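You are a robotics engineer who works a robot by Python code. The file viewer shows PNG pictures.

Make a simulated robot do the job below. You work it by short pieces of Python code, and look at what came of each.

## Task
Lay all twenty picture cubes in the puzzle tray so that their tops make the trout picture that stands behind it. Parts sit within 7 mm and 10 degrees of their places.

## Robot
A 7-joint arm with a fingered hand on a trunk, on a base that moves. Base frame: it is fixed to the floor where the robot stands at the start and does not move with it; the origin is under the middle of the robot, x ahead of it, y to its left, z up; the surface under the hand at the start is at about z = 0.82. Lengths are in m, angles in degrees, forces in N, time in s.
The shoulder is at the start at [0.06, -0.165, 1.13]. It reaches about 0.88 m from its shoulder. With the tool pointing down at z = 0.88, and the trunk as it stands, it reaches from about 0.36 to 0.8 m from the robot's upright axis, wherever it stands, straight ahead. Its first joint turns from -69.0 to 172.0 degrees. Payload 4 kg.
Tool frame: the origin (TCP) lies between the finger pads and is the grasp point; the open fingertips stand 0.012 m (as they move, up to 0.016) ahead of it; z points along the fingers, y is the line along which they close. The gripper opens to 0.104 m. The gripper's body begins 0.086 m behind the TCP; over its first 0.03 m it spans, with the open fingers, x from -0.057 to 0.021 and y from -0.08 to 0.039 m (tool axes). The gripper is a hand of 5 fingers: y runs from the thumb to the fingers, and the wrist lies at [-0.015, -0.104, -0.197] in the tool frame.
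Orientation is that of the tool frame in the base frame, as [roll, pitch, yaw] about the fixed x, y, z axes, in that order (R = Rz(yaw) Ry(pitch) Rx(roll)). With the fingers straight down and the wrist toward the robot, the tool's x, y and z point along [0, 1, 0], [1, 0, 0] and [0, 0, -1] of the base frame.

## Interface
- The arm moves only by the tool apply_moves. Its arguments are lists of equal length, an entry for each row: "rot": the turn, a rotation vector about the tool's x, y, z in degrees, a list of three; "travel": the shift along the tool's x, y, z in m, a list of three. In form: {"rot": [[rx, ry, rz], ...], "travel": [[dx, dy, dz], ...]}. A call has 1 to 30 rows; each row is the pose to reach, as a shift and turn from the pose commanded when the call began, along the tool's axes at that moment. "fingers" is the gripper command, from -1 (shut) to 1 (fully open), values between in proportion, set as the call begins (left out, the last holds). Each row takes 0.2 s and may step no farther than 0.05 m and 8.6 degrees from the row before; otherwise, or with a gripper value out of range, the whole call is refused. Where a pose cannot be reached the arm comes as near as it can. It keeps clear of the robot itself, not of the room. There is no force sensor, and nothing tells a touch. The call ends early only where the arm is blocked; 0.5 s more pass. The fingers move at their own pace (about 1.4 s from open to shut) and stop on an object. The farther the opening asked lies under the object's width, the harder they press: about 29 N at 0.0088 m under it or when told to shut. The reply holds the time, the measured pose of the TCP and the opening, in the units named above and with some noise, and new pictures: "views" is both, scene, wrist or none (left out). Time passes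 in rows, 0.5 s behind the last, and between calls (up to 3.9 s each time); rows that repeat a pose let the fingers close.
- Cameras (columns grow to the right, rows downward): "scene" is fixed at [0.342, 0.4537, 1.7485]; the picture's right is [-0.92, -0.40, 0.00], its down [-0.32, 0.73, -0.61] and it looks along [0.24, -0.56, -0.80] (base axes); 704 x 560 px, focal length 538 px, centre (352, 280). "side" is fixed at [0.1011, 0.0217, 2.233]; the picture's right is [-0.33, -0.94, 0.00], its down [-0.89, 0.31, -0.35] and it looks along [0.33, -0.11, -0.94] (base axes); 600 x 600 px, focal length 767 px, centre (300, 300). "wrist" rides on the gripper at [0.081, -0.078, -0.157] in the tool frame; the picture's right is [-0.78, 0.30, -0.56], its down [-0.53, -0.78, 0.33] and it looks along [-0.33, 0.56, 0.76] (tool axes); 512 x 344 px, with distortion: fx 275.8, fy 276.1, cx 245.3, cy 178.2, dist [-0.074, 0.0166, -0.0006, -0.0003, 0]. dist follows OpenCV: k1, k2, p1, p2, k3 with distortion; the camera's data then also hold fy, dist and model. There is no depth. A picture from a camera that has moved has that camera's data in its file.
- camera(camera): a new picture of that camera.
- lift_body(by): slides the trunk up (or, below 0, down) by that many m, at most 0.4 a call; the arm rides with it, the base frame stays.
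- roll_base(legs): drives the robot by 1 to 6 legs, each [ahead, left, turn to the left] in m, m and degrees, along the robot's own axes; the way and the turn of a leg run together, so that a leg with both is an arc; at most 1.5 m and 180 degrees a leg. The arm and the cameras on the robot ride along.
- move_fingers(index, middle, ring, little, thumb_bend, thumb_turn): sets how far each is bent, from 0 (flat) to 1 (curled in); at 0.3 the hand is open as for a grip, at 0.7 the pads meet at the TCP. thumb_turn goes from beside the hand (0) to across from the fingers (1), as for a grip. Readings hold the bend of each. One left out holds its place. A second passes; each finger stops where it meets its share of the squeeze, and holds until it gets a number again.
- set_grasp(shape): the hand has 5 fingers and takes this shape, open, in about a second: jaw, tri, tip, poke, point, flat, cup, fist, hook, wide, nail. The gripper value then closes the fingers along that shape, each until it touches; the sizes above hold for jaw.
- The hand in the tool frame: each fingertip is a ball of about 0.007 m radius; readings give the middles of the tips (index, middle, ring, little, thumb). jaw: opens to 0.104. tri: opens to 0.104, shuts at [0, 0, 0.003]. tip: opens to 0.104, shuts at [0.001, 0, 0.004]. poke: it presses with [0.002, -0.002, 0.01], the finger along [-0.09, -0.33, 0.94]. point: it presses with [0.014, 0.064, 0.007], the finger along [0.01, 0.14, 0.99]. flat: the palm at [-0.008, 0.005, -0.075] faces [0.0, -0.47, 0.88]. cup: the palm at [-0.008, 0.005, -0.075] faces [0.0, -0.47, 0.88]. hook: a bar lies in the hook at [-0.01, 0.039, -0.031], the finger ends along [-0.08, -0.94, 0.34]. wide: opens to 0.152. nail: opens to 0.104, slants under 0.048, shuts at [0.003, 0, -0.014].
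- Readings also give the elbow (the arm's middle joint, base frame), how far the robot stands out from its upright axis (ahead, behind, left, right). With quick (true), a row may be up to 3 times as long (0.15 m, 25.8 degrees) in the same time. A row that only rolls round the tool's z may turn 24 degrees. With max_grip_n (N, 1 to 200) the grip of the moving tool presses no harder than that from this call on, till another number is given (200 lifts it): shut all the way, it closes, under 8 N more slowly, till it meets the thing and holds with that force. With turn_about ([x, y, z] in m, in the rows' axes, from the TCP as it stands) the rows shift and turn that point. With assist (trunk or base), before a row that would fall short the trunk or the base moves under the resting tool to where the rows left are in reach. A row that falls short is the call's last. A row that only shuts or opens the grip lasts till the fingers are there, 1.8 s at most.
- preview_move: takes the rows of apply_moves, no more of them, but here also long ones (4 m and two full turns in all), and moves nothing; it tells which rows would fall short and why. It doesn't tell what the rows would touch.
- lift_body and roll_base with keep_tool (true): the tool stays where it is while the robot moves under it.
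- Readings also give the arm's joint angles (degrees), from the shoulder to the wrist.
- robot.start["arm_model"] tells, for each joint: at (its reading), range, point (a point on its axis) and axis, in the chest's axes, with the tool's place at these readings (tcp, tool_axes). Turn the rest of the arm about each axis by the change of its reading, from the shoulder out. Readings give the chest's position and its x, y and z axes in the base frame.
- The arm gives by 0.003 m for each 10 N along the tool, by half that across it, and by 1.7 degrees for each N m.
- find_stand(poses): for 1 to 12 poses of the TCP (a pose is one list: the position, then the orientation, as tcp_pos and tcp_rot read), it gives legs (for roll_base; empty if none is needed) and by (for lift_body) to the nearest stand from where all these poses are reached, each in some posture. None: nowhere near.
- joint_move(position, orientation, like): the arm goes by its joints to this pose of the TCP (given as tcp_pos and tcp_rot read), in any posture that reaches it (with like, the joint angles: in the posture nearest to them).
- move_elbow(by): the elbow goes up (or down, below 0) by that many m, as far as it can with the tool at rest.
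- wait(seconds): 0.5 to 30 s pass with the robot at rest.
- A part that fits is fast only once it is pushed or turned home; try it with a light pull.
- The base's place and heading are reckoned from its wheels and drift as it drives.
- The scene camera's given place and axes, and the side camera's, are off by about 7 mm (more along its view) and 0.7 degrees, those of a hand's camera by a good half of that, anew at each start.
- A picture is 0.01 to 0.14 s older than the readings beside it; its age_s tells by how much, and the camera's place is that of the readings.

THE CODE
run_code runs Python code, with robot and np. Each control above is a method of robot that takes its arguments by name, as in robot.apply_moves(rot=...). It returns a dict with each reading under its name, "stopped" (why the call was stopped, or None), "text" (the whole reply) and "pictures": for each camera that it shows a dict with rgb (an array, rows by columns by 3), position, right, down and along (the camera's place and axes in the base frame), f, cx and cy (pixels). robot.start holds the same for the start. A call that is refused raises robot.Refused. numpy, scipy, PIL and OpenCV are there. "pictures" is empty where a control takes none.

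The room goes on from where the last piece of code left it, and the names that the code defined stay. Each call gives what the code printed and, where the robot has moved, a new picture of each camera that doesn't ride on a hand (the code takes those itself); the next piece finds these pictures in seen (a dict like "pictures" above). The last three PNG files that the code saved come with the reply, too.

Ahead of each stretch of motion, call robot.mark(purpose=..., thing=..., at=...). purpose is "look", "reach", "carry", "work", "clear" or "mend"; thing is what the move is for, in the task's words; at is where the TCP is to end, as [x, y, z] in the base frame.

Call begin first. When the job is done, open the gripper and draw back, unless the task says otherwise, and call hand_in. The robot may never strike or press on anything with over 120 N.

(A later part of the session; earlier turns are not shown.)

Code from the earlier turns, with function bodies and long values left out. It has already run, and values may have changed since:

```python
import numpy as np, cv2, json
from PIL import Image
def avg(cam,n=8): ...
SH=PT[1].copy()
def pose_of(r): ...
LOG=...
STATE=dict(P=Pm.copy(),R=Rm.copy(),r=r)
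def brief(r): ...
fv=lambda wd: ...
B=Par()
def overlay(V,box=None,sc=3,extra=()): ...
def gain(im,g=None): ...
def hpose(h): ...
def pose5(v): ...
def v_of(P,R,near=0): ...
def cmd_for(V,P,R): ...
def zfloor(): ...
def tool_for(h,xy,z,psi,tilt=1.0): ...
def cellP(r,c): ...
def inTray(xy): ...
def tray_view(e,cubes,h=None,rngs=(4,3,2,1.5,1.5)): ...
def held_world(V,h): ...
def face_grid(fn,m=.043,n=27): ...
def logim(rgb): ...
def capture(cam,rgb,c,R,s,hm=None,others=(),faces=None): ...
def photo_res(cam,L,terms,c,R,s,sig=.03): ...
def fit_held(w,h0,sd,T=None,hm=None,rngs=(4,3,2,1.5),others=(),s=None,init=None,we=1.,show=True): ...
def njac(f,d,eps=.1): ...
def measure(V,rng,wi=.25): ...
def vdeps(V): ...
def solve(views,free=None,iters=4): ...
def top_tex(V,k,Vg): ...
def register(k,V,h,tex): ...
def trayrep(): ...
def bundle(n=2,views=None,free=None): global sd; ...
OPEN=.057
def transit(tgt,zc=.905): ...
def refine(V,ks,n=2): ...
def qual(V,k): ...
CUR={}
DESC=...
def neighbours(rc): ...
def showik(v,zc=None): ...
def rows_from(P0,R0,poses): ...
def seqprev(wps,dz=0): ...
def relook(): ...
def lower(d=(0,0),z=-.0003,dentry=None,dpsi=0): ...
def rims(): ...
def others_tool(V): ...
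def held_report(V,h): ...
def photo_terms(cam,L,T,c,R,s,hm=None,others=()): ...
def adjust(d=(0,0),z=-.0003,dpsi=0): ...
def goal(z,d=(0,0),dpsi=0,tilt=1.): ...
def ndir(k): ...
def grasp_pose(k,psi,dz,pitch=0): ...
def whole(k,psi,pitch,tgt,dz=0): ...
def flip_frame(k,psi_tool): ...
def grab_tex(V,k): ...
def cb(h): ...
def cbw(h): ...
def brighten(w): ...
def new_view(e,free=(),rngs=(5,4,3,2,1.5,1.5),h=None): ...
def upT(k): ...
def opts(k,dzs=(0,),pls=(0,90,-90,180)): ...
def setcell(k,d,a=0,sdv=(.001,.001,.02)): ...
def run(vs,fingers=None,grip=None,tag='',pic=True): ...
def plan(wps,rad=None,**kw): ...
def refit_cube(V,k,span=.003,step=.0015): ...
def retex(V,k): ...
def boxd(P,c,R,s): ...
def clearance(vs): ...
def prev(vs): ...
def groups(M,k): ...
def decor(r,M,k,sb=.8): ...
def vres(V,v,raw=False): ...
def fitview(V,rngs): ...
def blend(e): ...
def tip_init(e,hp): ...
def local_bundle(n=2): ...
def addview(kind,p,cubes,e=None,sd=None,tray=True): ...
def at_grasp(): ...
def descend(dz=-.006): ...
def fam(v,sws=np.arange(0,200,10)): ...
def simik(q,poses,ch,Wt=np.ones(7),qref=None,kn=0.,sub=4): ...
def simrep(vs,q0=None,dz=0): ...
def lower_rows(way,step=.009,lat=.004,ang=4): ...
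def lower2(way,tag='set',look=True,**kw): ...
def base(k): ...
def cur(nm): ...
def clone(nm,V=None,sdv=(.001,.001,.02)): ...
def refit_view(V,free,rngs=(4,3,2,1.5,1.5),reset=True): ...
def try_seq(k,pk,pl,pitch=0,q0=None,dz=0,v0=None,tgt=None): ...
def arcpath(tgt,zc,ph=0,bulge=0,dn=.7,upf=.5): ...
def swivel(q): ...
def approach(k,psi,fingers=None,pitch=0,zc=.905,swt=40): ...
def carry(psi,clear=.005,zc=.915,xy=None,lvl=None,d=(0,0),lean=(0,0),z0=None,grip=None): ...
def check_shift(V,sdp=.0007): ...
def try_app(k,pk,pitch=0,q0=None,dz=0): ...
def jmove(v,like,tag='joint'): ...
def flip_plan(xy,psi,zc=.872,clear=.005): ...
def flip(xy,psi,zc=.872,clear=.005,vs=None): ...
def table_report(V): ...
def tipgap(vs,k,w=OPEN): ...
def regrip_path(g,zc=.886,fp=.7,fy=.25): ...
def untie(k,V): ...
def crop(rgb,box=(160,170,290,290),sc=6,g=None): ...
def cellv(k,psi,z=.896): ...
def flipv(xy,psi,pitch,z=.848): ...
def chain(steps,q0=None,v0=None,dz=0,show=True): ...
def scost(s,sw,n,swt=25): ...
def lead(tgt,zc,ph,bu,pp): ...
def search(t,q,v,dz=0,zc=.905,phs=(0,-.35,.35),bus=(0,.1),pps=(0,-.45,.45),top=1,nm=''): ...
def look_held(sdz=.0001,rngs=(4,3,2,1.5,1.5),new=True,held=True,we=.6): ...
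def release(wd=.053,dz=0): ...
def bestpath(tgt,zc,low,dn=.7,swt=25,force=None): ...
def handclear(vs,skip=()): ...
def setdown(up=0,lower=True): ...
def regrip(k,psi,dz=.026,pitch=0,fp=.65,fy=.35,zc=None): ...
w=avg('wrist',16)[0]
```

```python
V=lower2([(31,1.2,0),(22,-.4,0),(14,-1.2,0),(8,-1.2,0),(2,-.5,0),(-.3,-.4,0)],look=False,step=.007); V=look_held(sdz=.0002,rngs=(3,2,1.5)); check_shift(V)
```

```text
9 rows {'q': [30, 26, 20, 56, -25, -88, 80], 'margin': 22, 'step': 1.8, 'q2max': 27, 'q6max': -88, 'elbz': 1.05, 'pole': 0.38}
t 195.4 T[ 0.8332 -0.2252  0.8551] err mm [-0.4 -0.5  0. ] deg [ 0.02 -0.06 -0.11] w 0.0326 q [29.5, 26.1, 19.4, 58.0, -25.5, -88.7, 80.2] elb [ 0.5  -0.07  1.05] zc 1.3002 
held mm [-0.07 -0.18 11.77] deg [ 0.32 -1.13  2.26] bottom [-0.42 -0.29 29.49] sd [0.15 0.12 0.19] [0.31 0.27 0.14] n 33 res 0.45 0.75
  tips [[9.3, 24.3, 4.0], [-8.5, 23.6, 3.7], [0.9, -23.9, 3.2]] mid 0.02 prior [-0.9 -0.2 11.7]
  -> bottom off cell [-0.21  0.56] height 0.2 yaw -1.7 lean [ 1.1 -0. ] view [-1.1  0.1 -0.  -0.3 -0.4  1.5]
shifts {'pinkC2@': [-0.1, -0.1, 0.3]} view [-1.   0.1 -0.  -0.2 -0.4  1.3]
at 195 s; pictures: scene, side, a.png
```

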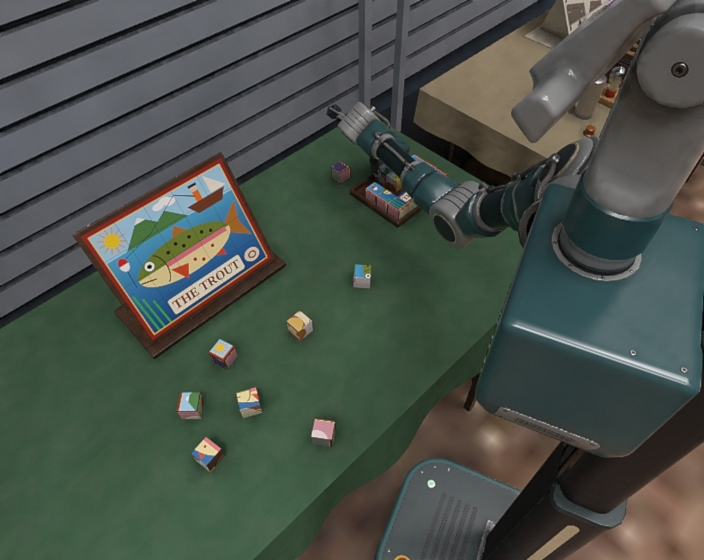

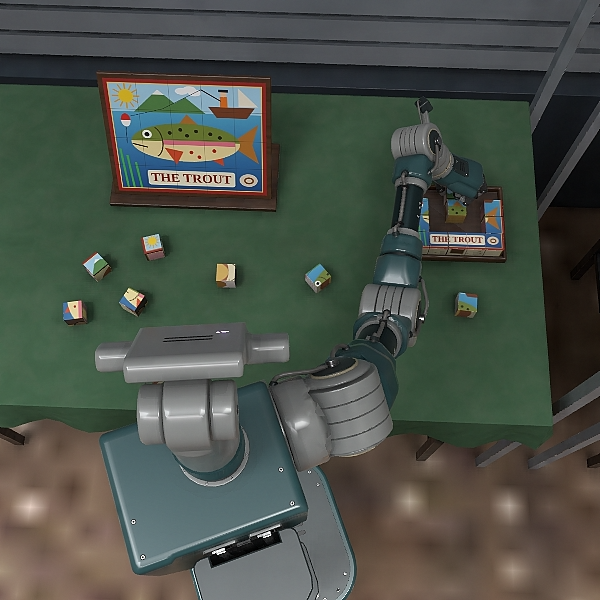

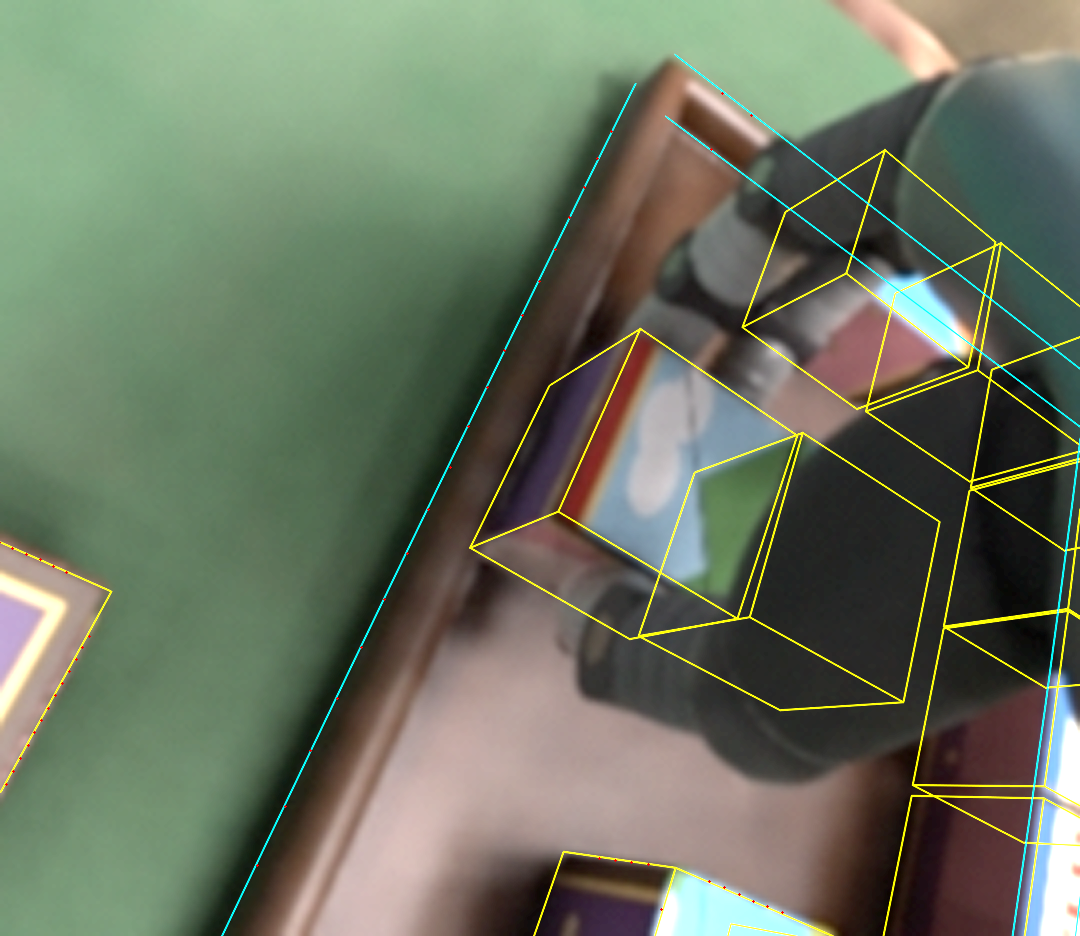

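```python
V=release(.052); a_=np.array(Image.open('a.png')); Image.fromarray(a_).save('b.png')
V=approach('sun',16,fingers=fv(OPEN),swt=20)
```

```text
t 197.1 T[ 0.8335 -0.2242  0.8551] err mm [-0.1  0.5  0. ] deg [ 0.02 -0.06 -0.11] w 0.0509 q [29.4, 26.1, 19.5, 58.1, -25.5, -88.7, 80.3] elb [ 0.5  -0.07  1.05] zc 1.3002 
held mm [-0.25 -0.2  11.87] deg [-0.27 -1.06  1.96] bottom [-0.57 -0.12 29.59] sd [0.24 0.2  0.36] [0.32 0.31 0.14] n 33 res 0.36 0.7
  tips [[8.5, 33.1, 4.6], [-8.1, 32.8, 4.6], [-0.1, -33.2, 3.2]] mid -0.12 prior [-0.9 -0.2 11.7]
  -> bottom off cell [-0.46 -0.01] height -0.2 yaw -1.39 lean [1.  0.6] view [-0.7 -0.2  0.8  0.4 -0.5  0.9]
       .        |       .        | +0.2 +0.4 -1.5d|       .        |       .        
 -0.1 +0.8 +0.0d|       .        | +0.0 -0.5 +0.3d|       .        | +0.3 +0.9 -1.3d
 -0.6 +0.8 +0.3d|       .        |       .        |       .        | -0.5 +0.3 +0.4d
 -0.4 +1.0 +0.1d| +0.1 +1.3 +0.0d| +0.3 +0.5 -0.2d| +0.3 +1.2 +0.1d| +0.2 +1.4 +0.4d
clearance {'picture': 0.056, 'foot': 0.048, 'pole': 0.389, 'cubes': 0.034}
path (0, 0, 0) 16 rows {'q': [21, -1, -31, 85, -12, -74, 39], 'margin': 17, 'step': 10.3, 'q2max': 27, 'q6max': -74, 'elbz': 0.98, 'pole': 0.38} swivel 12 every row is in reach
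t 200.8 T[0.6976 0.3752 0.8864] err mm [-0.1  0.3 -0.1] deg [ 0.1  -0.   -0.12] w 0.056 q [31.3, 9.7, -46.2, 90.4, 0.3, -82.1, 51.6] elb [0.48 0.04 1.02] zc 1.3019 
cube moved by [ 0.3 -0.2  0.1] quality (55, 0.23) view [-0.2 -0.  -0.1 -0.8 -0.5  1.5]
at 201 s; pictures: scene, side, b.png, a.png
```

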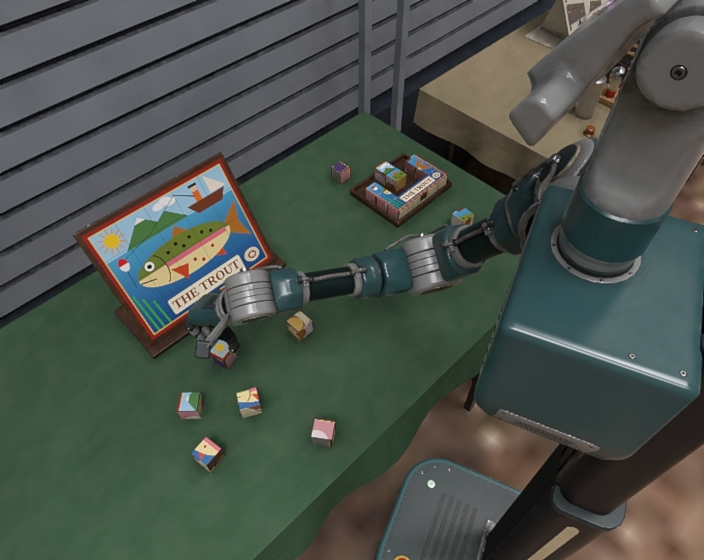

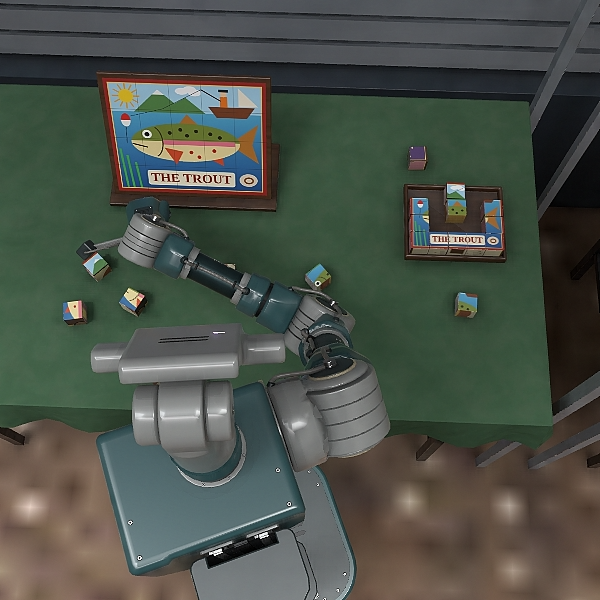

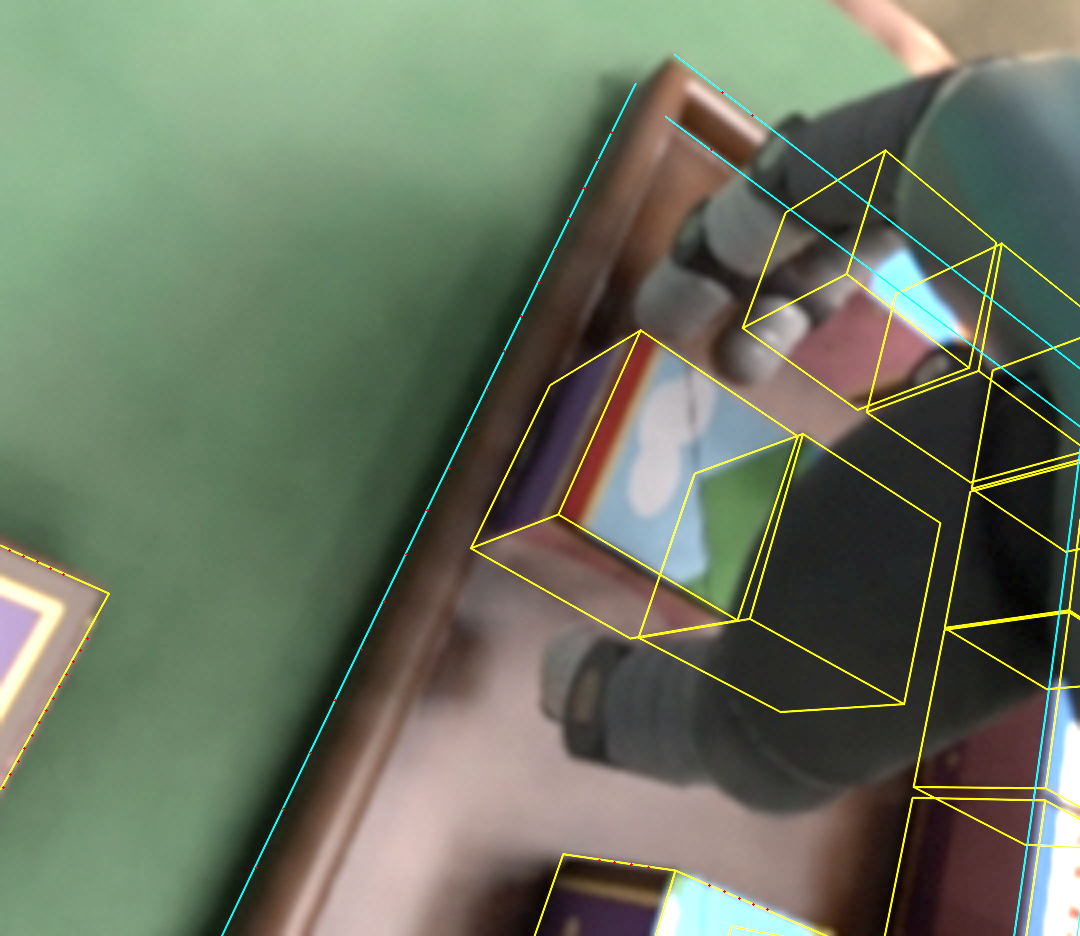

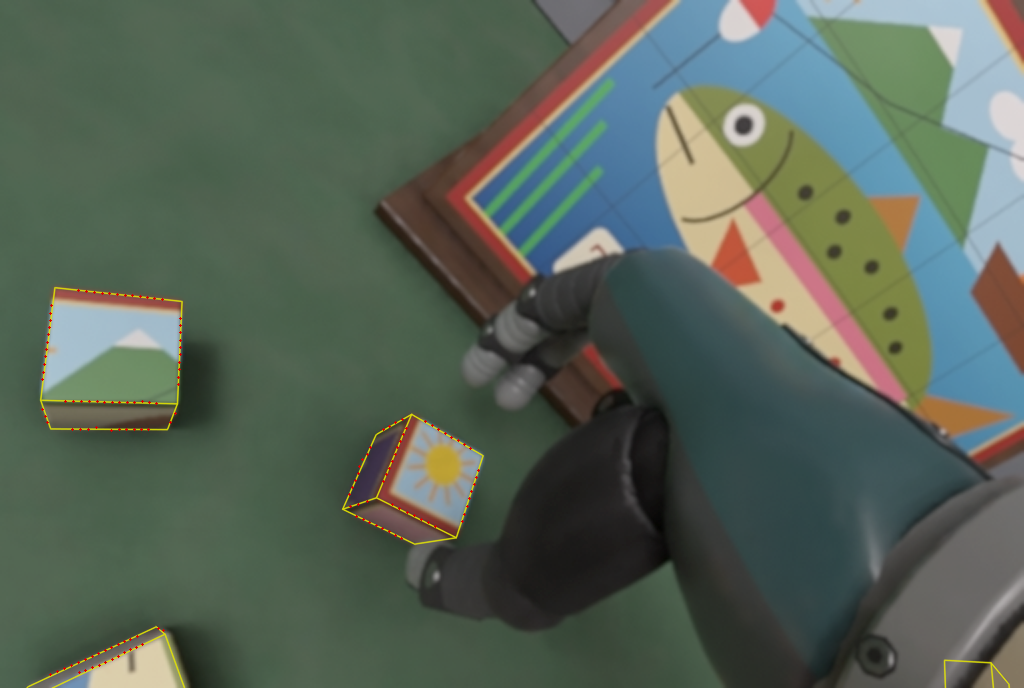

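```python
descend(-.006)
V=carry(-90,d=(0.3,-0.5),zc=.91); local_bundle(1); V=look_held(new=False); Image.fromarray(gain(overlay(V,sc=2))).save('b.png')
```

```text
t 201.7 T[0.697  0.3727 0.8502] err mm [-1.  -1.1  1.7] deg [0.1  0.1  0.04] w 0.056 q [29.2, 9.5, -46.9, 86.0, -1.6, -76.5, 52.8] elb [0.47 0.04 1.01] zc 1.3019 
in tool [ 0.5  0.5 13.4] [-0.1 -0.2 -1.2] (56, 0.16) {'+z': 638, '+y': 541, '-x': 502}
clearance {'picture': 0.05, 'foot': 0.047, 'pole': 0.428, 'cubes': 0.036}
path (0, 0, 0) 16 rows {'q': [29, 31, -2, 60, -9, -97, 96], 'margin': 9, 'step': 7.3, 'q2max': 32, 'q6max': -79, 'elbz': 1.01, 'pole': 0.36} swivel 31 every row is in reach
t 206.4 T[ 0.8325 -0.152   0.896 ] err mm [-1.8  0.2  0.5] deg [ 0.2   0.1  -0.17] w 0.0355 q [29.5, 31.9, -0.6, 67.9, -9.2, -104.2, 92.6] elb [ 0.5  -0.09  1.06] zc 1.2996 
held mm [ 0.71  0.18 12.74] deg [-0.02  0.87  1.49] bottom [ 0.98  0.19 30.46] sd [0.12 0.13 0.22] [0.16 0.16 0.09] n 41 res 0.36 0.59
  tips [[9.7, 24.9, 4.6], [-9.6, 24.3, 4.7], [0.4, -24.1, 1.9]] mid 0.25 prior [ 0.5  0.  13.4]
  -> bottom off cell [-0.11  0.32] height 41.7 yaw -2.13 lean [-1.  -0.3] view [ 0.8 -0.1 -1.1 -0.2 -0.1  1.6]
       .        |       .        | +0.8 +0.5 -1.5d|       .        |       .        
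 -0.1 +0.8 +0.0d|       .        | +0.0 -0.5 +0.3d|       .        | +0.3 +1.0 -1.3d
 -0.6 +0.8 +0.3d|       .        |       .        |       .        | -0.5 +0.3 +0.4d
 -0.4 +1.0 +0.1d| +0.1 +1.3 -0.0d| +0.3 +0.5 -0.2d| +0.3 +1.2 +0.1d| +0.2 +1.4 +0.4d
held mm [ 0.71  0.19 12.75] deg [-0.02  0.86  1.49] bottom [ 0.98  0.2  30.47] sd [0.12 0.13 0.22] [0.16 0.16 0.09] n 41 res 0.36 0.59
  tips [[9.7, 24.9, 4.6], [-9.6, 24.3, 4.7], [0.4, -24.1, 1.9]] mid 0.25 prior [ 0.5  0.  13.4]
  -> bottom off cell [0.14 0.17] height 41.4 yaw -2.11 lean [-1.  -0.3] view [ 0.5 -0.2 -0.9 -0.  -0.1  1.1]
at 206 s; pictures: scene, side, a.png, b.png
```

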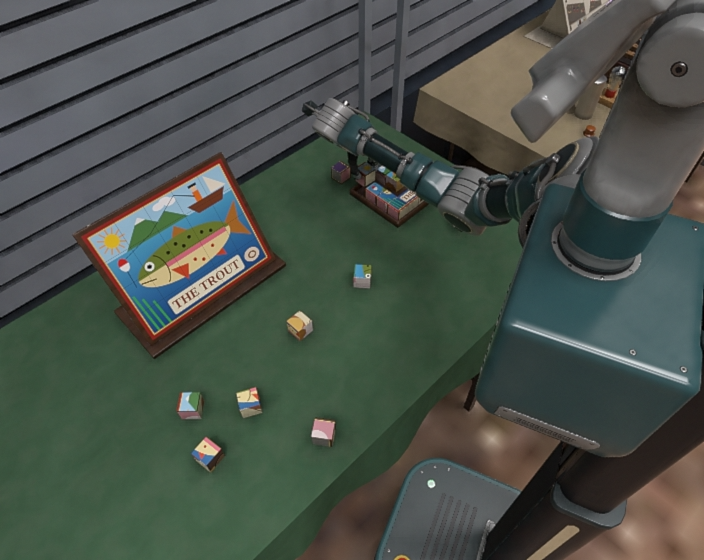

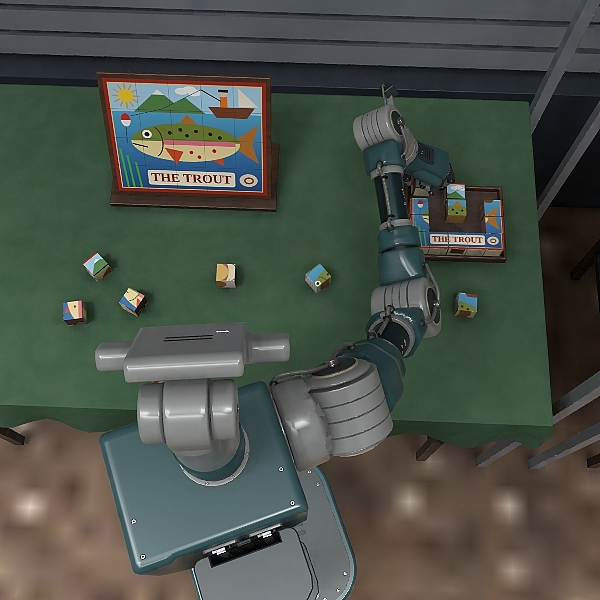

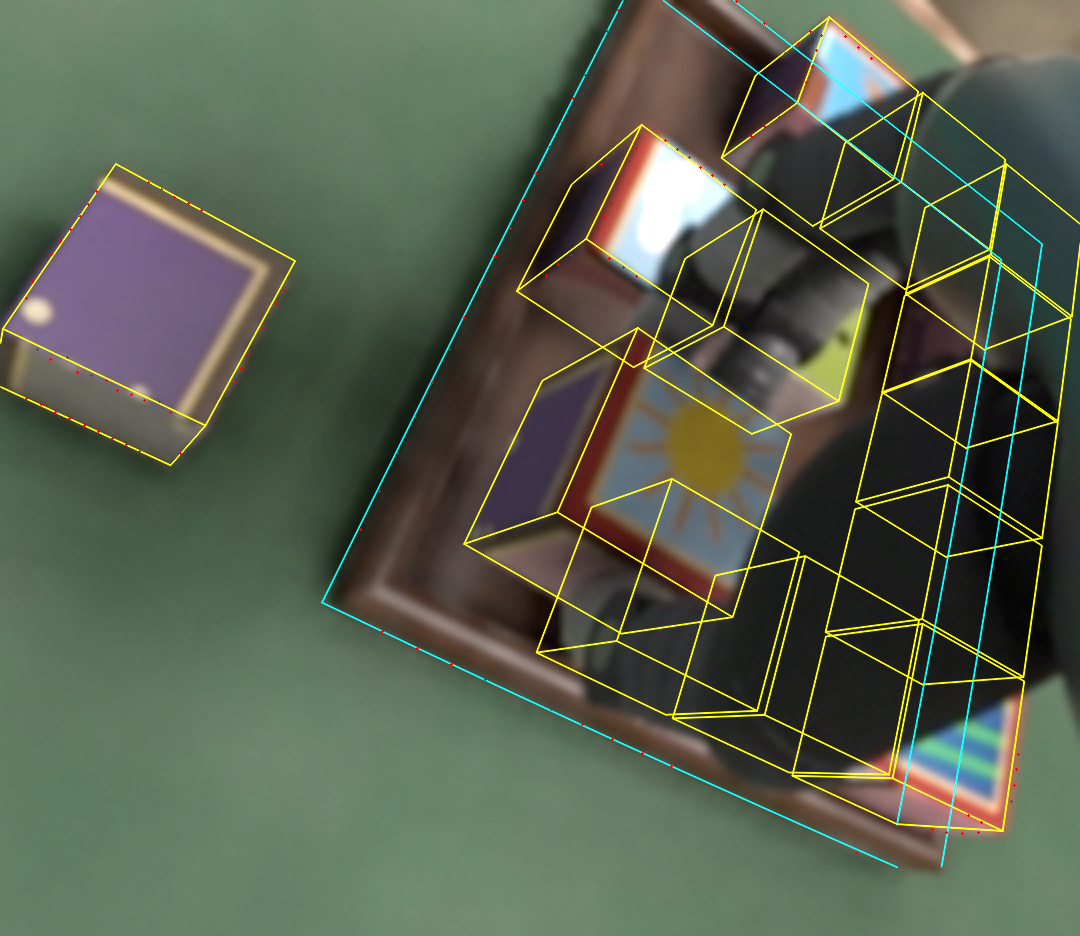

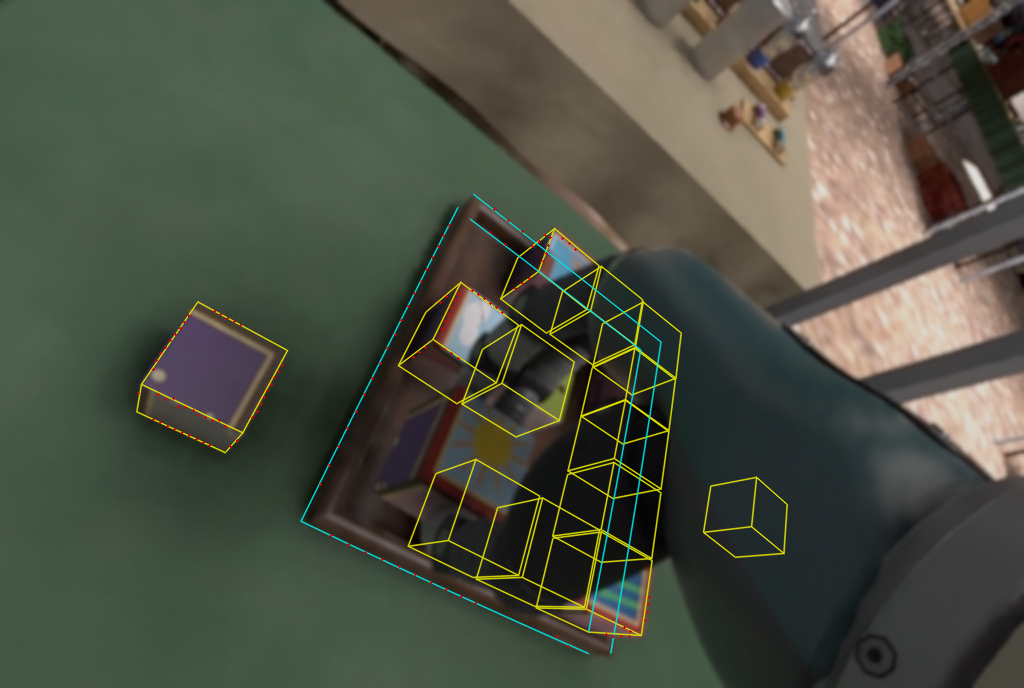

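```python
V=lower2([(38,1.0,-.4),(31,1.0,-.5),(22,-.3,-.6),(14,-.8,-.6),(8,-.8,-.5),(2,-.2,.6),(-.3,-.1,.7)],look=False,step=.007); V=look_held(sdz=.0002,rngs=(3,2,1.5)); check_shift(V)
```

```text
10 rows {'q': [29, 30, -2, 61, -10, -97, 94], 'margin': 12, 'step': 1.8, 'q2max': 32, 'q6max': -97, 'elbz': 1.05, 'pole': 0.36}
t 208.7 T[ 0.8352 -0.1517  0.8549] err mm [ 0.7 -0.2  1.1] deg [-0.33  0.07  0.04] w 0.0357 q [29.2, 30.3, -2.0, 61.6, -10.3, -97.8, 93.5] elb [ 0.5  -0.09  1.05] zc 1.3001 
held mm [ 0.56 -0.23 11.41] deg [0.98 0.95 1.46] bottom [ 0.86 -0.53 29.13] sd [0.15 0.16 0.25] [0.19 0.18 0.09] n 29 res 0.19 0.65
  tips [[9.7, 24.9, 4.6], [-9.6, 24.3, 4.7], [0.4, -24.1, 1.9]] mid 0.25 prior [ 0.5  0.  13.4]
  -> bottom off cell [0.54 0.76] height 0.9 yaw -0.24 lean [-0.  -0.4] view [ 0.   0.6 -0.4 -1.1  0.6  1.8]
shifts {'pinkB2@': [-0.1, 0.1, -0.1], 'cloud@': [2.7, -2.2, -0.0]} view [ 0.3  0.2 -0.6 -0.7 -0.3  0.4]
at 209 s; pictures: scene, side, a.png
```

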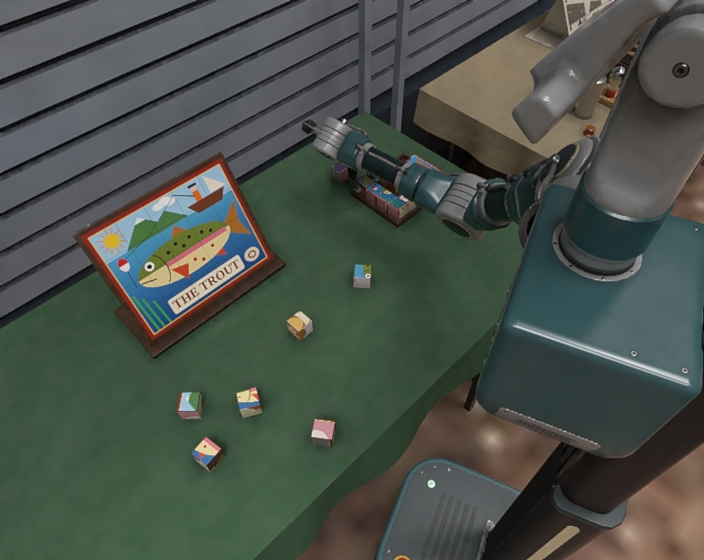

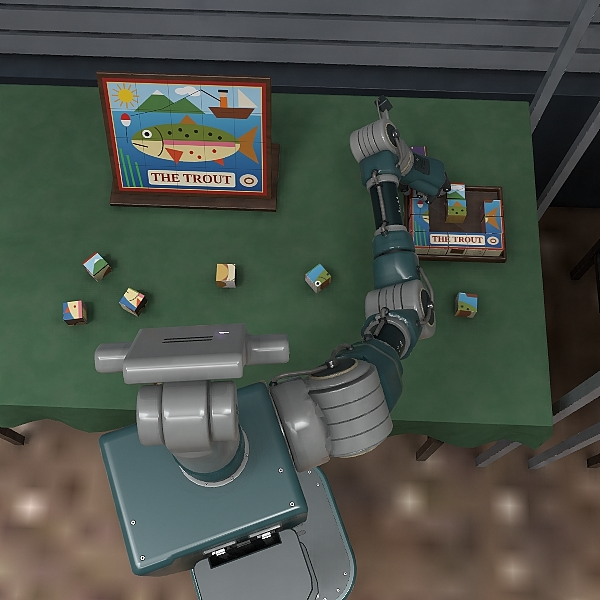

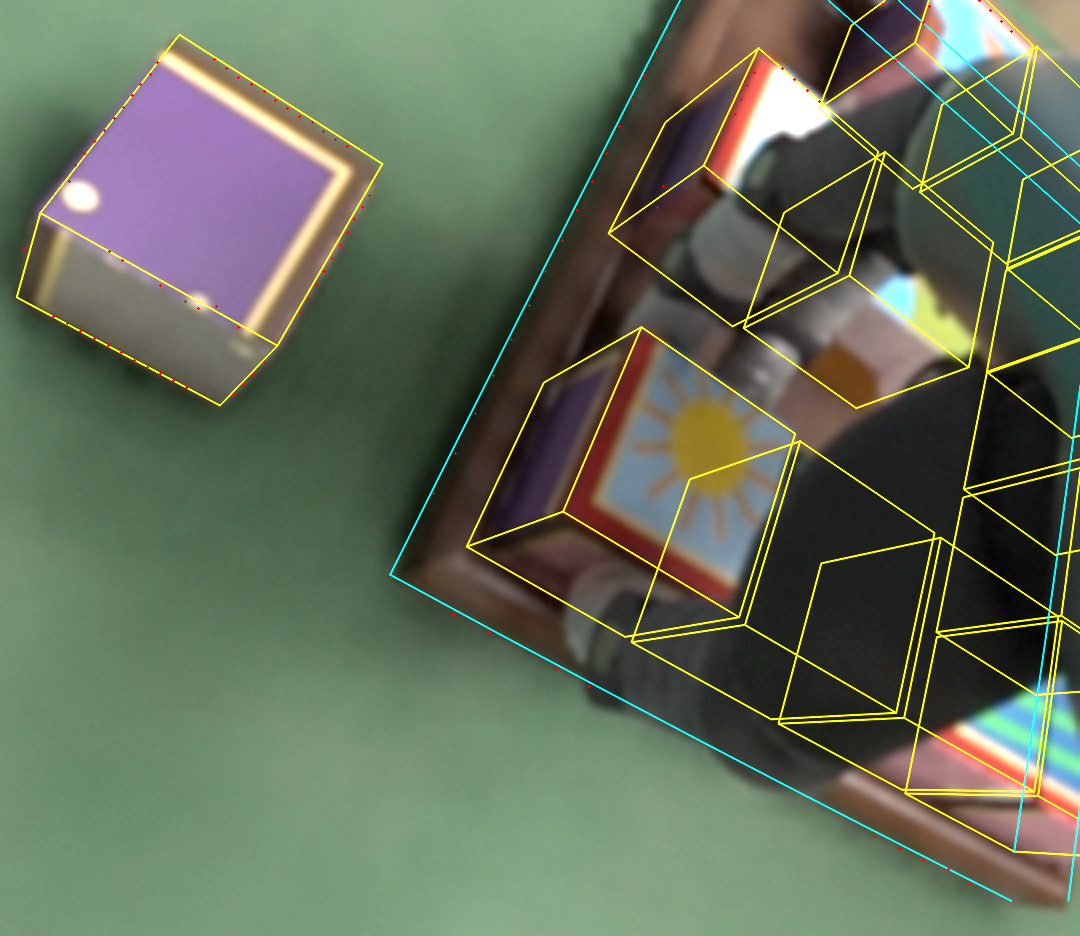

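```python
V=release(.052,-.0004)
low=grasp_pose('purple',3,-.006,45); g=grasp_pose('purple',3,.036,45); print(handclear([low],['purple']))
for zc in(1.3,1.25,1.2,1.15): print(zc); showik(low,zc)
```

```text
t 210.2 T[ 0.8341 -0.1518  0.8528] err mm [-0.5 -0.3 -0.6] deg [-0.23  0.07 -0.06] w 0.0511 q [29.2, 30.3, -2.1, 61.5, -10.3, -97.7, 93.5] elb [ 0.5  -0.09  1.05] zc 1.2998 
held mm [-0.47  0.43 10.49] deg [0.42 1.23 1.69] bottom [-0.08  0.31 28.21] sd [0.16 0.17 0.26] [0.18 0.18 0.08] n 27 res 0.17 0.5
  tips [[8.8, 33.0, 3.6], [-8.6, 33.1, 3.5], [0.0, -33.3, 1.7]] mid -0.13 prior [ 0.5  0.  13.4]
  -> bottom off cell [-0.13  0.8 ] height 0.8 yaw -0.37 lean [-0.5  0. ] view [ 0.4  0.4 -1.  -2.3 -2.   3. ]
 -0.8 +0.4 -0.4d|       .        | +0.8 +0.5 -1.5d|       .        |       .        
 -0.1 +0.8 +0.0d|       .        | +0.0 -0.5 +0.3d|       .        | +0.3 +1.0 -1.3d
 -0.6 +0.8 +0.3d|       .        |       .        |       .        | -0.5 +0.3 +0.4d
 -0.4 +1.0 +0.1d| +0.1 +1.3 -0.0d| +0.3 +0.5 -0.2d| +0.3 +1.2 +0.1d| +0.2 +1.4 +0.4d
(0.013, 'cloud@', 5)
1.3
out of reach
1.25
out of reach
1.2
out of reach
1.15
-20 [ 51  40  50  29  36 -83 -28] [ 0.56 -0.13  1.  ] 27.0
0 [ 46  44  34  29  55 -79 -24] [ 0.55 -0.14  1.  ] 27.0
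20 [ 43  48  16  29  74 -75 -22] [ 0.54 -0.16  1.  ] 27.0
40 [ 42  53  -2  29  93 -70 -21] [ 0.53 -0.18  1.01] 27.0
60 [ 44  58 -23  29 113 -65 -22] [ 0.53 -0.19  1.03] 27.0
80 [ 50  62 -48  29 134 -60 -26] [ 0.53 -0.2   1.05] 27.0
100 [ 59  64 -75  29 155 -57 -30] [ 0.53 -0.21  1.07] 9.0
120 [  70   64 -105   29  178  -56  -36] [ 0.54 -0.2   1.09] -14.0
at 210 s; pictures: scene, side, a.png
```

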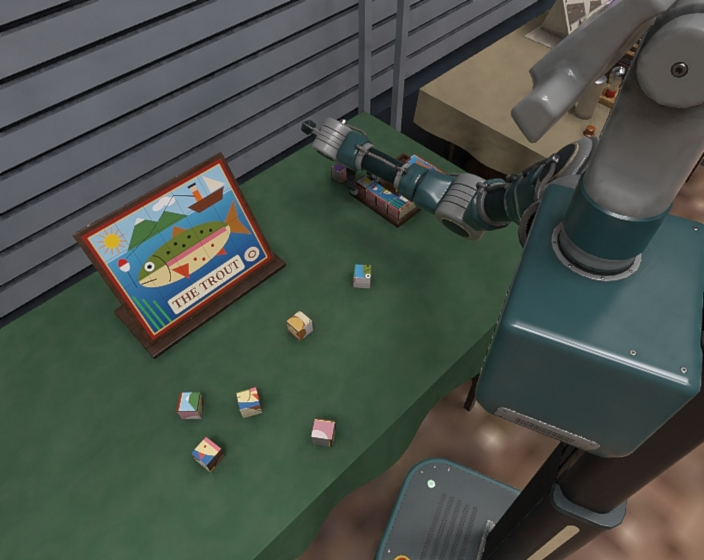

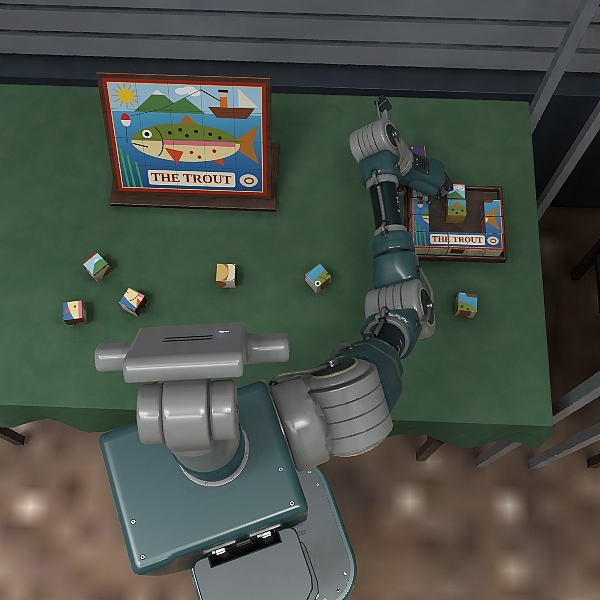

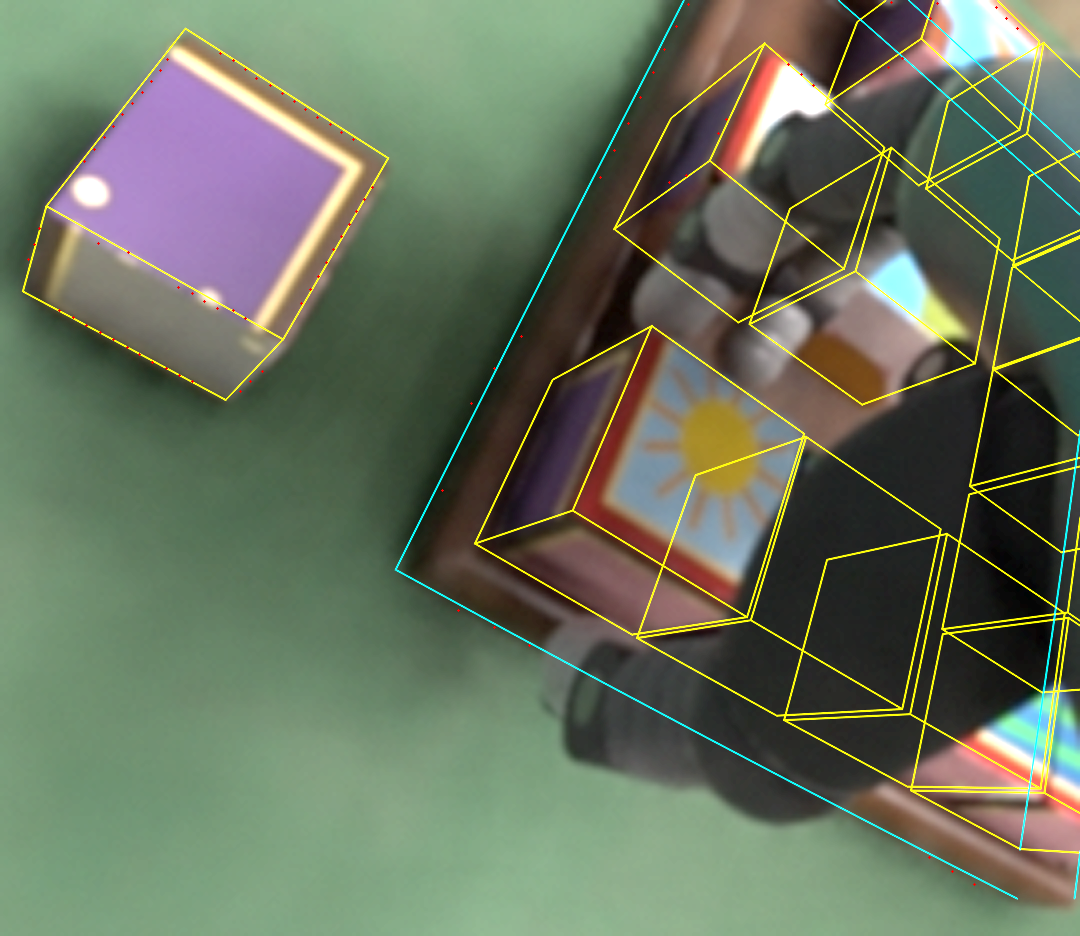

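```python
DZ=.115
low=grasp_pose('purple',3,-.006,40); g=grasp_pose('purple',3,.036,40); print(handclear([low],['purple'])); showik(low,1.3-DZ)
up=np.array([0,0,DZ,0,0,0])
def risepath(t,ph=0,bu=0,pp=0,z1=.905):
    v=STATE['v']; a=v.copy(); a[2]=z1; m=(a+t)/2; m[:2]+=(t[:2]-a[:2])*ph; m[4:]+=(t[4:]-a[4:])*pp; u=m[:2]-(np.array(STATE['r']['chest position'])[:2]+SH[:2]); m[:2]+=u/np.linalg.norm(u)*bu
    return plan([a,m,t],[(.6,.15),(.5,.5)])
for ph,bu,pp in((0,0,0),(0,-.05,0),(-.3,0,0),(-.3,-.05,0),(-.3,0,-.3),(-.3,0,.3)):
    vs=risepath(g+up,ph,bu,pp); s=simrep(vs+[low+up]); print(ph,bu,pp,len(vs),s,round(swivel(s['q'])),handclear(vs))
```

```text
(0.014, 'sun@', 5)
-20 [ 49  39  51  29  33 -79 -31] [ 0.56 -0.12  1.03] 27.0
0 [ 44  42  34  29  52 -76 -27] [ 0.55 -0.14  1.02] 27.0
20 [ 41  47  17  29  70 -71 -25] [ 0.54 -0.16  1.03] 27.0
40 [ 40  51  -2  29  89 -66 -24] [ 0.53 -0.17  1.04] 27.0
60 [ 42  56 -22  29 109 -61 -24] [ 0.53 -0.19  1.05] 27.0
80 [ 47  60 -46  29 130 -56 -27] [ 0.53 -0.2   1.07] 27.0
100 [ 56  63 -73  29 152 -53 -32] [ 0.53 -0.2   1.09] 12.0
120 [  67   63 -102   29  175  -52  -39] [ 0.54 -0.2   1.11] -11.0
0 0 0 14 {'q': [40, 48, 9, 29, 78, -69, -24], 'margin': 14, 'step': 14.3, 'q2max': 51, 'q6max': -58, 'elbz': 1.05, 'pole': 0.24} 29 (0.025, 'cloud@', 10)
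0 -0.05 0 14 {'q': [40, 49, 8, 29, 80, -68, -24], 'margin': 13, 'step': 15.5, 'q2max': 51, 'q6max': -57, 'elbz': 1.05, 'pole': 0.23} 31 (0.025, 'cloud@', 10)
-0.3 0 0 14 {'q': [40, 49, 8, 29, 79, -68, -24], 'margin': 13, 'step': 14.8, 'q2max': 51, 'q6max': -58, 'elbz': 1.05, 'pole': 0.23} 31 (0.025, 'cloud@', 10)
-0.3 -0.05 0 14 {'q': [40, 49, 7, 29, 81, -68, -24], 'margin': 12, 'step': 15.9, 'q2max': 52, 'q6max': -57, 'elbz': 1.04, 'pole': 0.22} 32 (0.025, 'cloud@', 10)
-0.3 0 -0.3 15 {'q': [41, 48, 11, 29, 76, -69, -24], 'margin': 12, 'step': 12.9, 'q2max': 50, 'q6max': -61, 'elbz': 1.06, 'pole': 0.24} 27 (0.023, 'cloud@', 10)
-0.3 0 0.3 15 {'q': [40, 50, 5, 29, 83, -67, -23], 'margin': 13, 'step': 14.9, 'q2max': 53, 'q6max': -51, 'elbz': 1.04, 'pole': 0.22} 34 (0.023, 'cloud@', 10)
at 210 s; pictures: none, as the robot has not moved
```

```python
def lift(by,tag='lift'):
    r=robot.lift_body(by=float(by)); STATE['v']=STATE['v']+[0,0,by,0,0,0]; STATE['P'],STATE['R']=pose5(STATE['v']); STATE['r']=r; brief(r)
    LOG.append(dict(r=r,w=avg('wrist',4)[0],tag=tag,v=STATE['v'].copy()))
    if r['stopped'] or np.linalg.norm(pose_of(r)[0]-STATE['P'])>.006: print(r['text']); raise RuntimeError('lift')
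    return r
vs=risepath(g+up,-.3,0,-.3,z1=.912); pv=prev(vs+[low+up]); print(pv,handclear(vs)); assert pv.startswith('every')
robot.mark(purpose='reach',thing='picture cube '+DESC['purple'],at=[round(float(x),4) for x in low[:3]])
run(vs,fingers=fv(.054),tag='over purple',pic=False); lift(-DZ,'hover purple')
k='purple'; V=new_view(LOG[-1]); q0=B.v['c:'+k].copy(); refine(V,[k]); CUR.clear(); CUR.update(k=k,Vh=V,pitch=40)
print('cube moved by',((B.v['c:'+k]-q0)*[1000,1000,57.3]).round(1),'quality',qual(V,k),'view',(B.v[f"v{V['i']}"]*1000).round(1)); Image.fromarray(gain(overlay(V,sc=2))).save('a.png')
```

```text
every row is in reach (0.023, 'cloud@', 10)
t 214.1 T[ 0.9197 -0.1585  1.0001] err mm [ 1.3 -1.  -0.6] deg [-0.02  0.11 -0.02] w 0.0525 q [37.9, 49.6, 12.0, 40.0, 75.1, -72.2, -15.0] elb [ 0.52 -0.17  1.14] zc 1.3003 
t 216.2 T[ 0.9179 -0.1582  0.8858] err mm [-0.4 -0.7  0.1] deg [-0.02  0.11 -0.02] w 0.0525 q [37.5, 49.7, 11.7, 40.1, 75.6, -71.9, -15.0] elb [ 0.52 -0.18  1.03] zc 1.1881 
cube moved by [ 0.  0. -0.] quality (20, 0.67) view [ 0.3 -0.2 -1.5 -0.3  1.1  0.9]
at 216 s; pictures: scene, side, a.png
```

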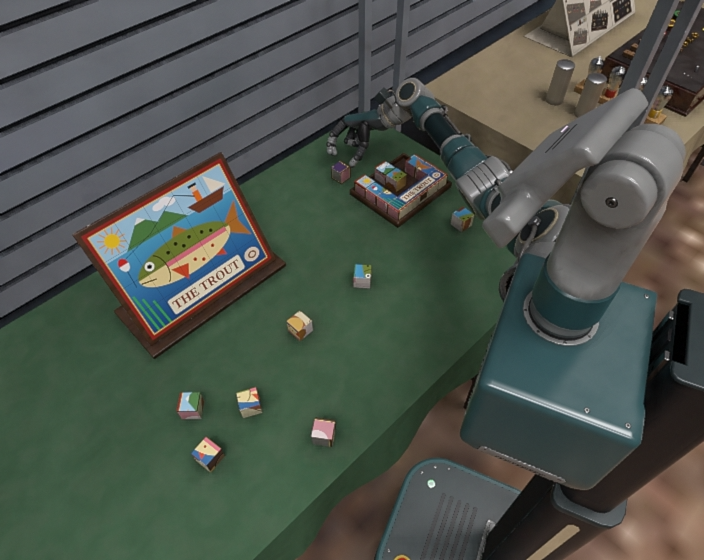

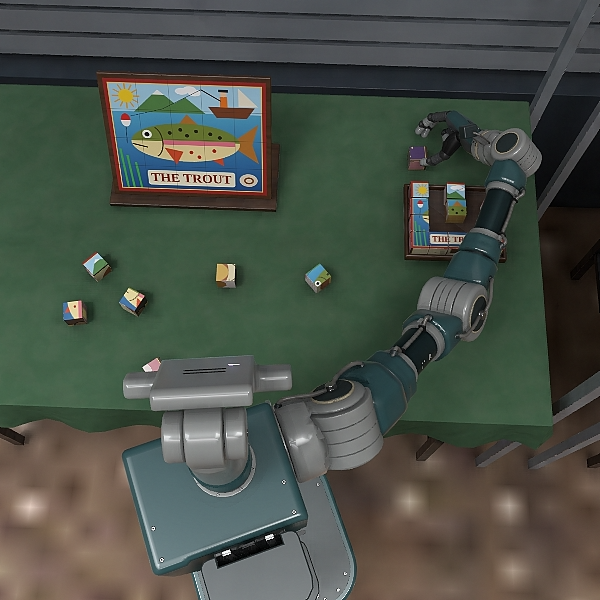

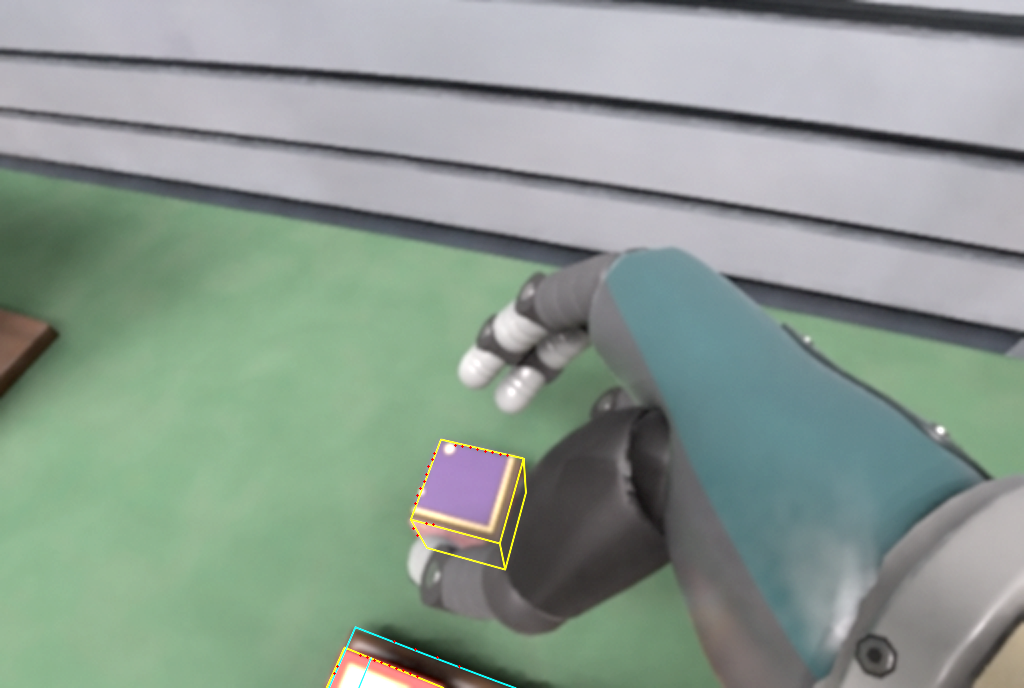

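```python
descend(-.006)
w=avg('wrist',8)[0]; Image.fromarray(np.hstack([gain(overlay(CUR['Vg'],(160,170,290,290),6)),crop(w['rgb'],g=1.8)])).save('a.png')
q1=STATE['r']['joint angles']; v1=STATE['v']+up
for ps,xy in((0,(.80,.0)),(0,(.78,-.03)),(-30,(.74,-.04)),(-45,(.66,-.08)),(-20,(.76,-.04))):
    print(ps,xy,handclear([flipv(xy,ps,-50,.843)],['purple']),clearance([flipv(xy,ps,-50,.843)]))
    qb,vb=search(flipv(xy,ps,-50),q1,v1,DZ,zc=.885,nm='  flip')
    s=simrep([flipv(xy,ps,-50+10*i,.846) for i in range(1,6)],qb,DZ); print('  regrip',s)
    qd,vd=search(cellv('purple',-90),s['q'],flipv(xy,ps,0),DZ,nm='  place')
```

```text
t 217.2 T[ 0.9197 -0.1562  0.8422] err mm [ 0.3  0.4 -0. ] deg [-0.04  0.12  0.01] w 0.0525 q [39.9, 47.5, 11.5, 31.1, 75.6, -68.9, -22.9] elb [ 0.53 -0.16  1.03] zc 1.1881 
in tool [ 0.2 -0.1  8.3] [ 0.6 50.  -1. ] (46, 0.37) {'+y': 675, '-x': 481}
0 (0.8, 0.0) (0.046, 'tan', 0) {'picture': 0.057, 'foot': 0.06, 'pole': 0.529, 'cubes': 0.046}
  flip 5.2 -0.35 0 0 14 {'q': [23, 30, -38, 80, -21, -89, 34], 'margin': 23, 'step': 10.6, 'q2max': 49, 'q6max': -60, 'elbz': 1.04, 'pole': 0.26} 50
  regrip {'q': [7, 42, -11, 93, 21, -60, 38], 'margin': 30, 'step': 9.8, 'q2max': 42, 'q6max': -60, 'elbz': 1.04, 'pole': 0.27}
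  place 4.2 0 0 0 14 {'q': [30, 41, 3, 44, -4, -81, 87], 'margin': 25, 'step': 9.1, 'q2max': 45, 'q6max': -64, 'elbz': 1.06, 'pole': 0.25} 37
0 (0.78, -0.03) (0.051, 'tan', 0) {'picture': 0.091, 'foot': 0.077, 'pole': 0.493, 'cubes': 0.051}
  flip 5.9 -0.35 0 0 14 {'q': [18, 34, -35, 86, -21, -89, 34], 'margin': 23, 'step': 10.6, 'q2max': 49, 'q6max': -60, 'elbz': 1.04, 'pole': 0.26} 52
  regrip {'q': [0, 45, -8, 96, 23, -58, 38], 'margin': 30, 'step': 10.3, 'q2max': 45, 'q6max': -58, 'elbz': 1.04, 'pole': 0.24}
  place 4.2 0 0 0 14 {'q': [30, 41, 2, 44, -3, -81, 87], 'margin': 25, 'step': 9.1, 'q2max': 49, 'q6max': -62, 'elbz': 1.07, 'pole': 0.23} 37
-30 (0.74, -0.04) (0.044, 'eye', 5) {'picture': 0.043, 'foot': 0.034, 'pole': 0.459, 'cubes': 0.064}
  flip 17.6 -0.35 0 0 15 {'q': [26, 29, -36, 75, -16, -111, 48], 'margin': 2, 'step': 12.1, 'q2max': 49, 'q6max': -59, 'elbz': 1.04, 'pole': 0.26} 49
  regrip {'q': [-3, 39, -7, 104, 4, -79, 68], 'margin': 8, 'step': 9.2, 'q2max': 39, 'q6max': -79, 'elbz': 1.03, 'pole': 0.27}
  place 3.3 0 0 0 11 {'q': [30, 41, 2, 44, -3, -81, 87], 'margin': 22, 'step': 10.4, 'q2max': 44, 'q6max': -81, 'elbz': 1.04, 'pole': 0.26} 37
-45 (0.66, -0.08) (0.019, 'reed@', 10) {'picture': 0.078, 'foot': 0.059, 'pole': 0.379, 'cubes': 0.042}
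  flip 41.9 0.35 0 -0.45 17 {'q': [10, 13, -2, 85, -45, -112, 35], 'margin': 1, 'step': 23.7, 'q2max': 47, 'q6max': -56, 'elbz': 0.98, 'pole': 0.23} 17
  regrip {'q': [-11, 7, 20, 115, -17, -82, 49], 'margin': 7, 'step': 8.1, 'q2max': 12, 'q6max': -82, 'elbz': 0.97, 'pole': 0.41}
  place 3.4 0 0 0 10 {'q': [34, 30, 29, 44, -30, -77, 76], 'margin': 21, 'step': 13.2, 'q2max': 30, 'q6max': -77, 'elbz': 0.97, 'pole': 0.37} 6
-20 (0.76, -0.04) (0.056, 'eye', 5) {'picture': 0.055, 'foot': 0.042, 'pole': 0.472, 'cubes': 0.065}
  flip 6.9 0 0 0.45 15 {'q': [24, 30, -36, 78, -18, -103, 43], 'margin': 9, 'step': 13.0, 'q2max': 50, 'q6max': -61, 'elbz': 1.04, 'pole': 0.25} 49
  regrip {'q': [-2, 41, -6, 101, 10, -71, 58], 'margin': 16, 'step': 9.0, 'q2max': 41, 'q6max': -71, 'elbz': 1.04, 'pole': 0.26}
  place 3.6 0 0 0 12 {'q': [30, 41, 2, 44, -4, -81, 87], 'margin': 24, 'step': 9.3, 'q2max': 44, 'q6max': -75, 'elbz': 1.05, 'pole': 0.25} 37
at 217 s; pictures: scene, side, a.png
```

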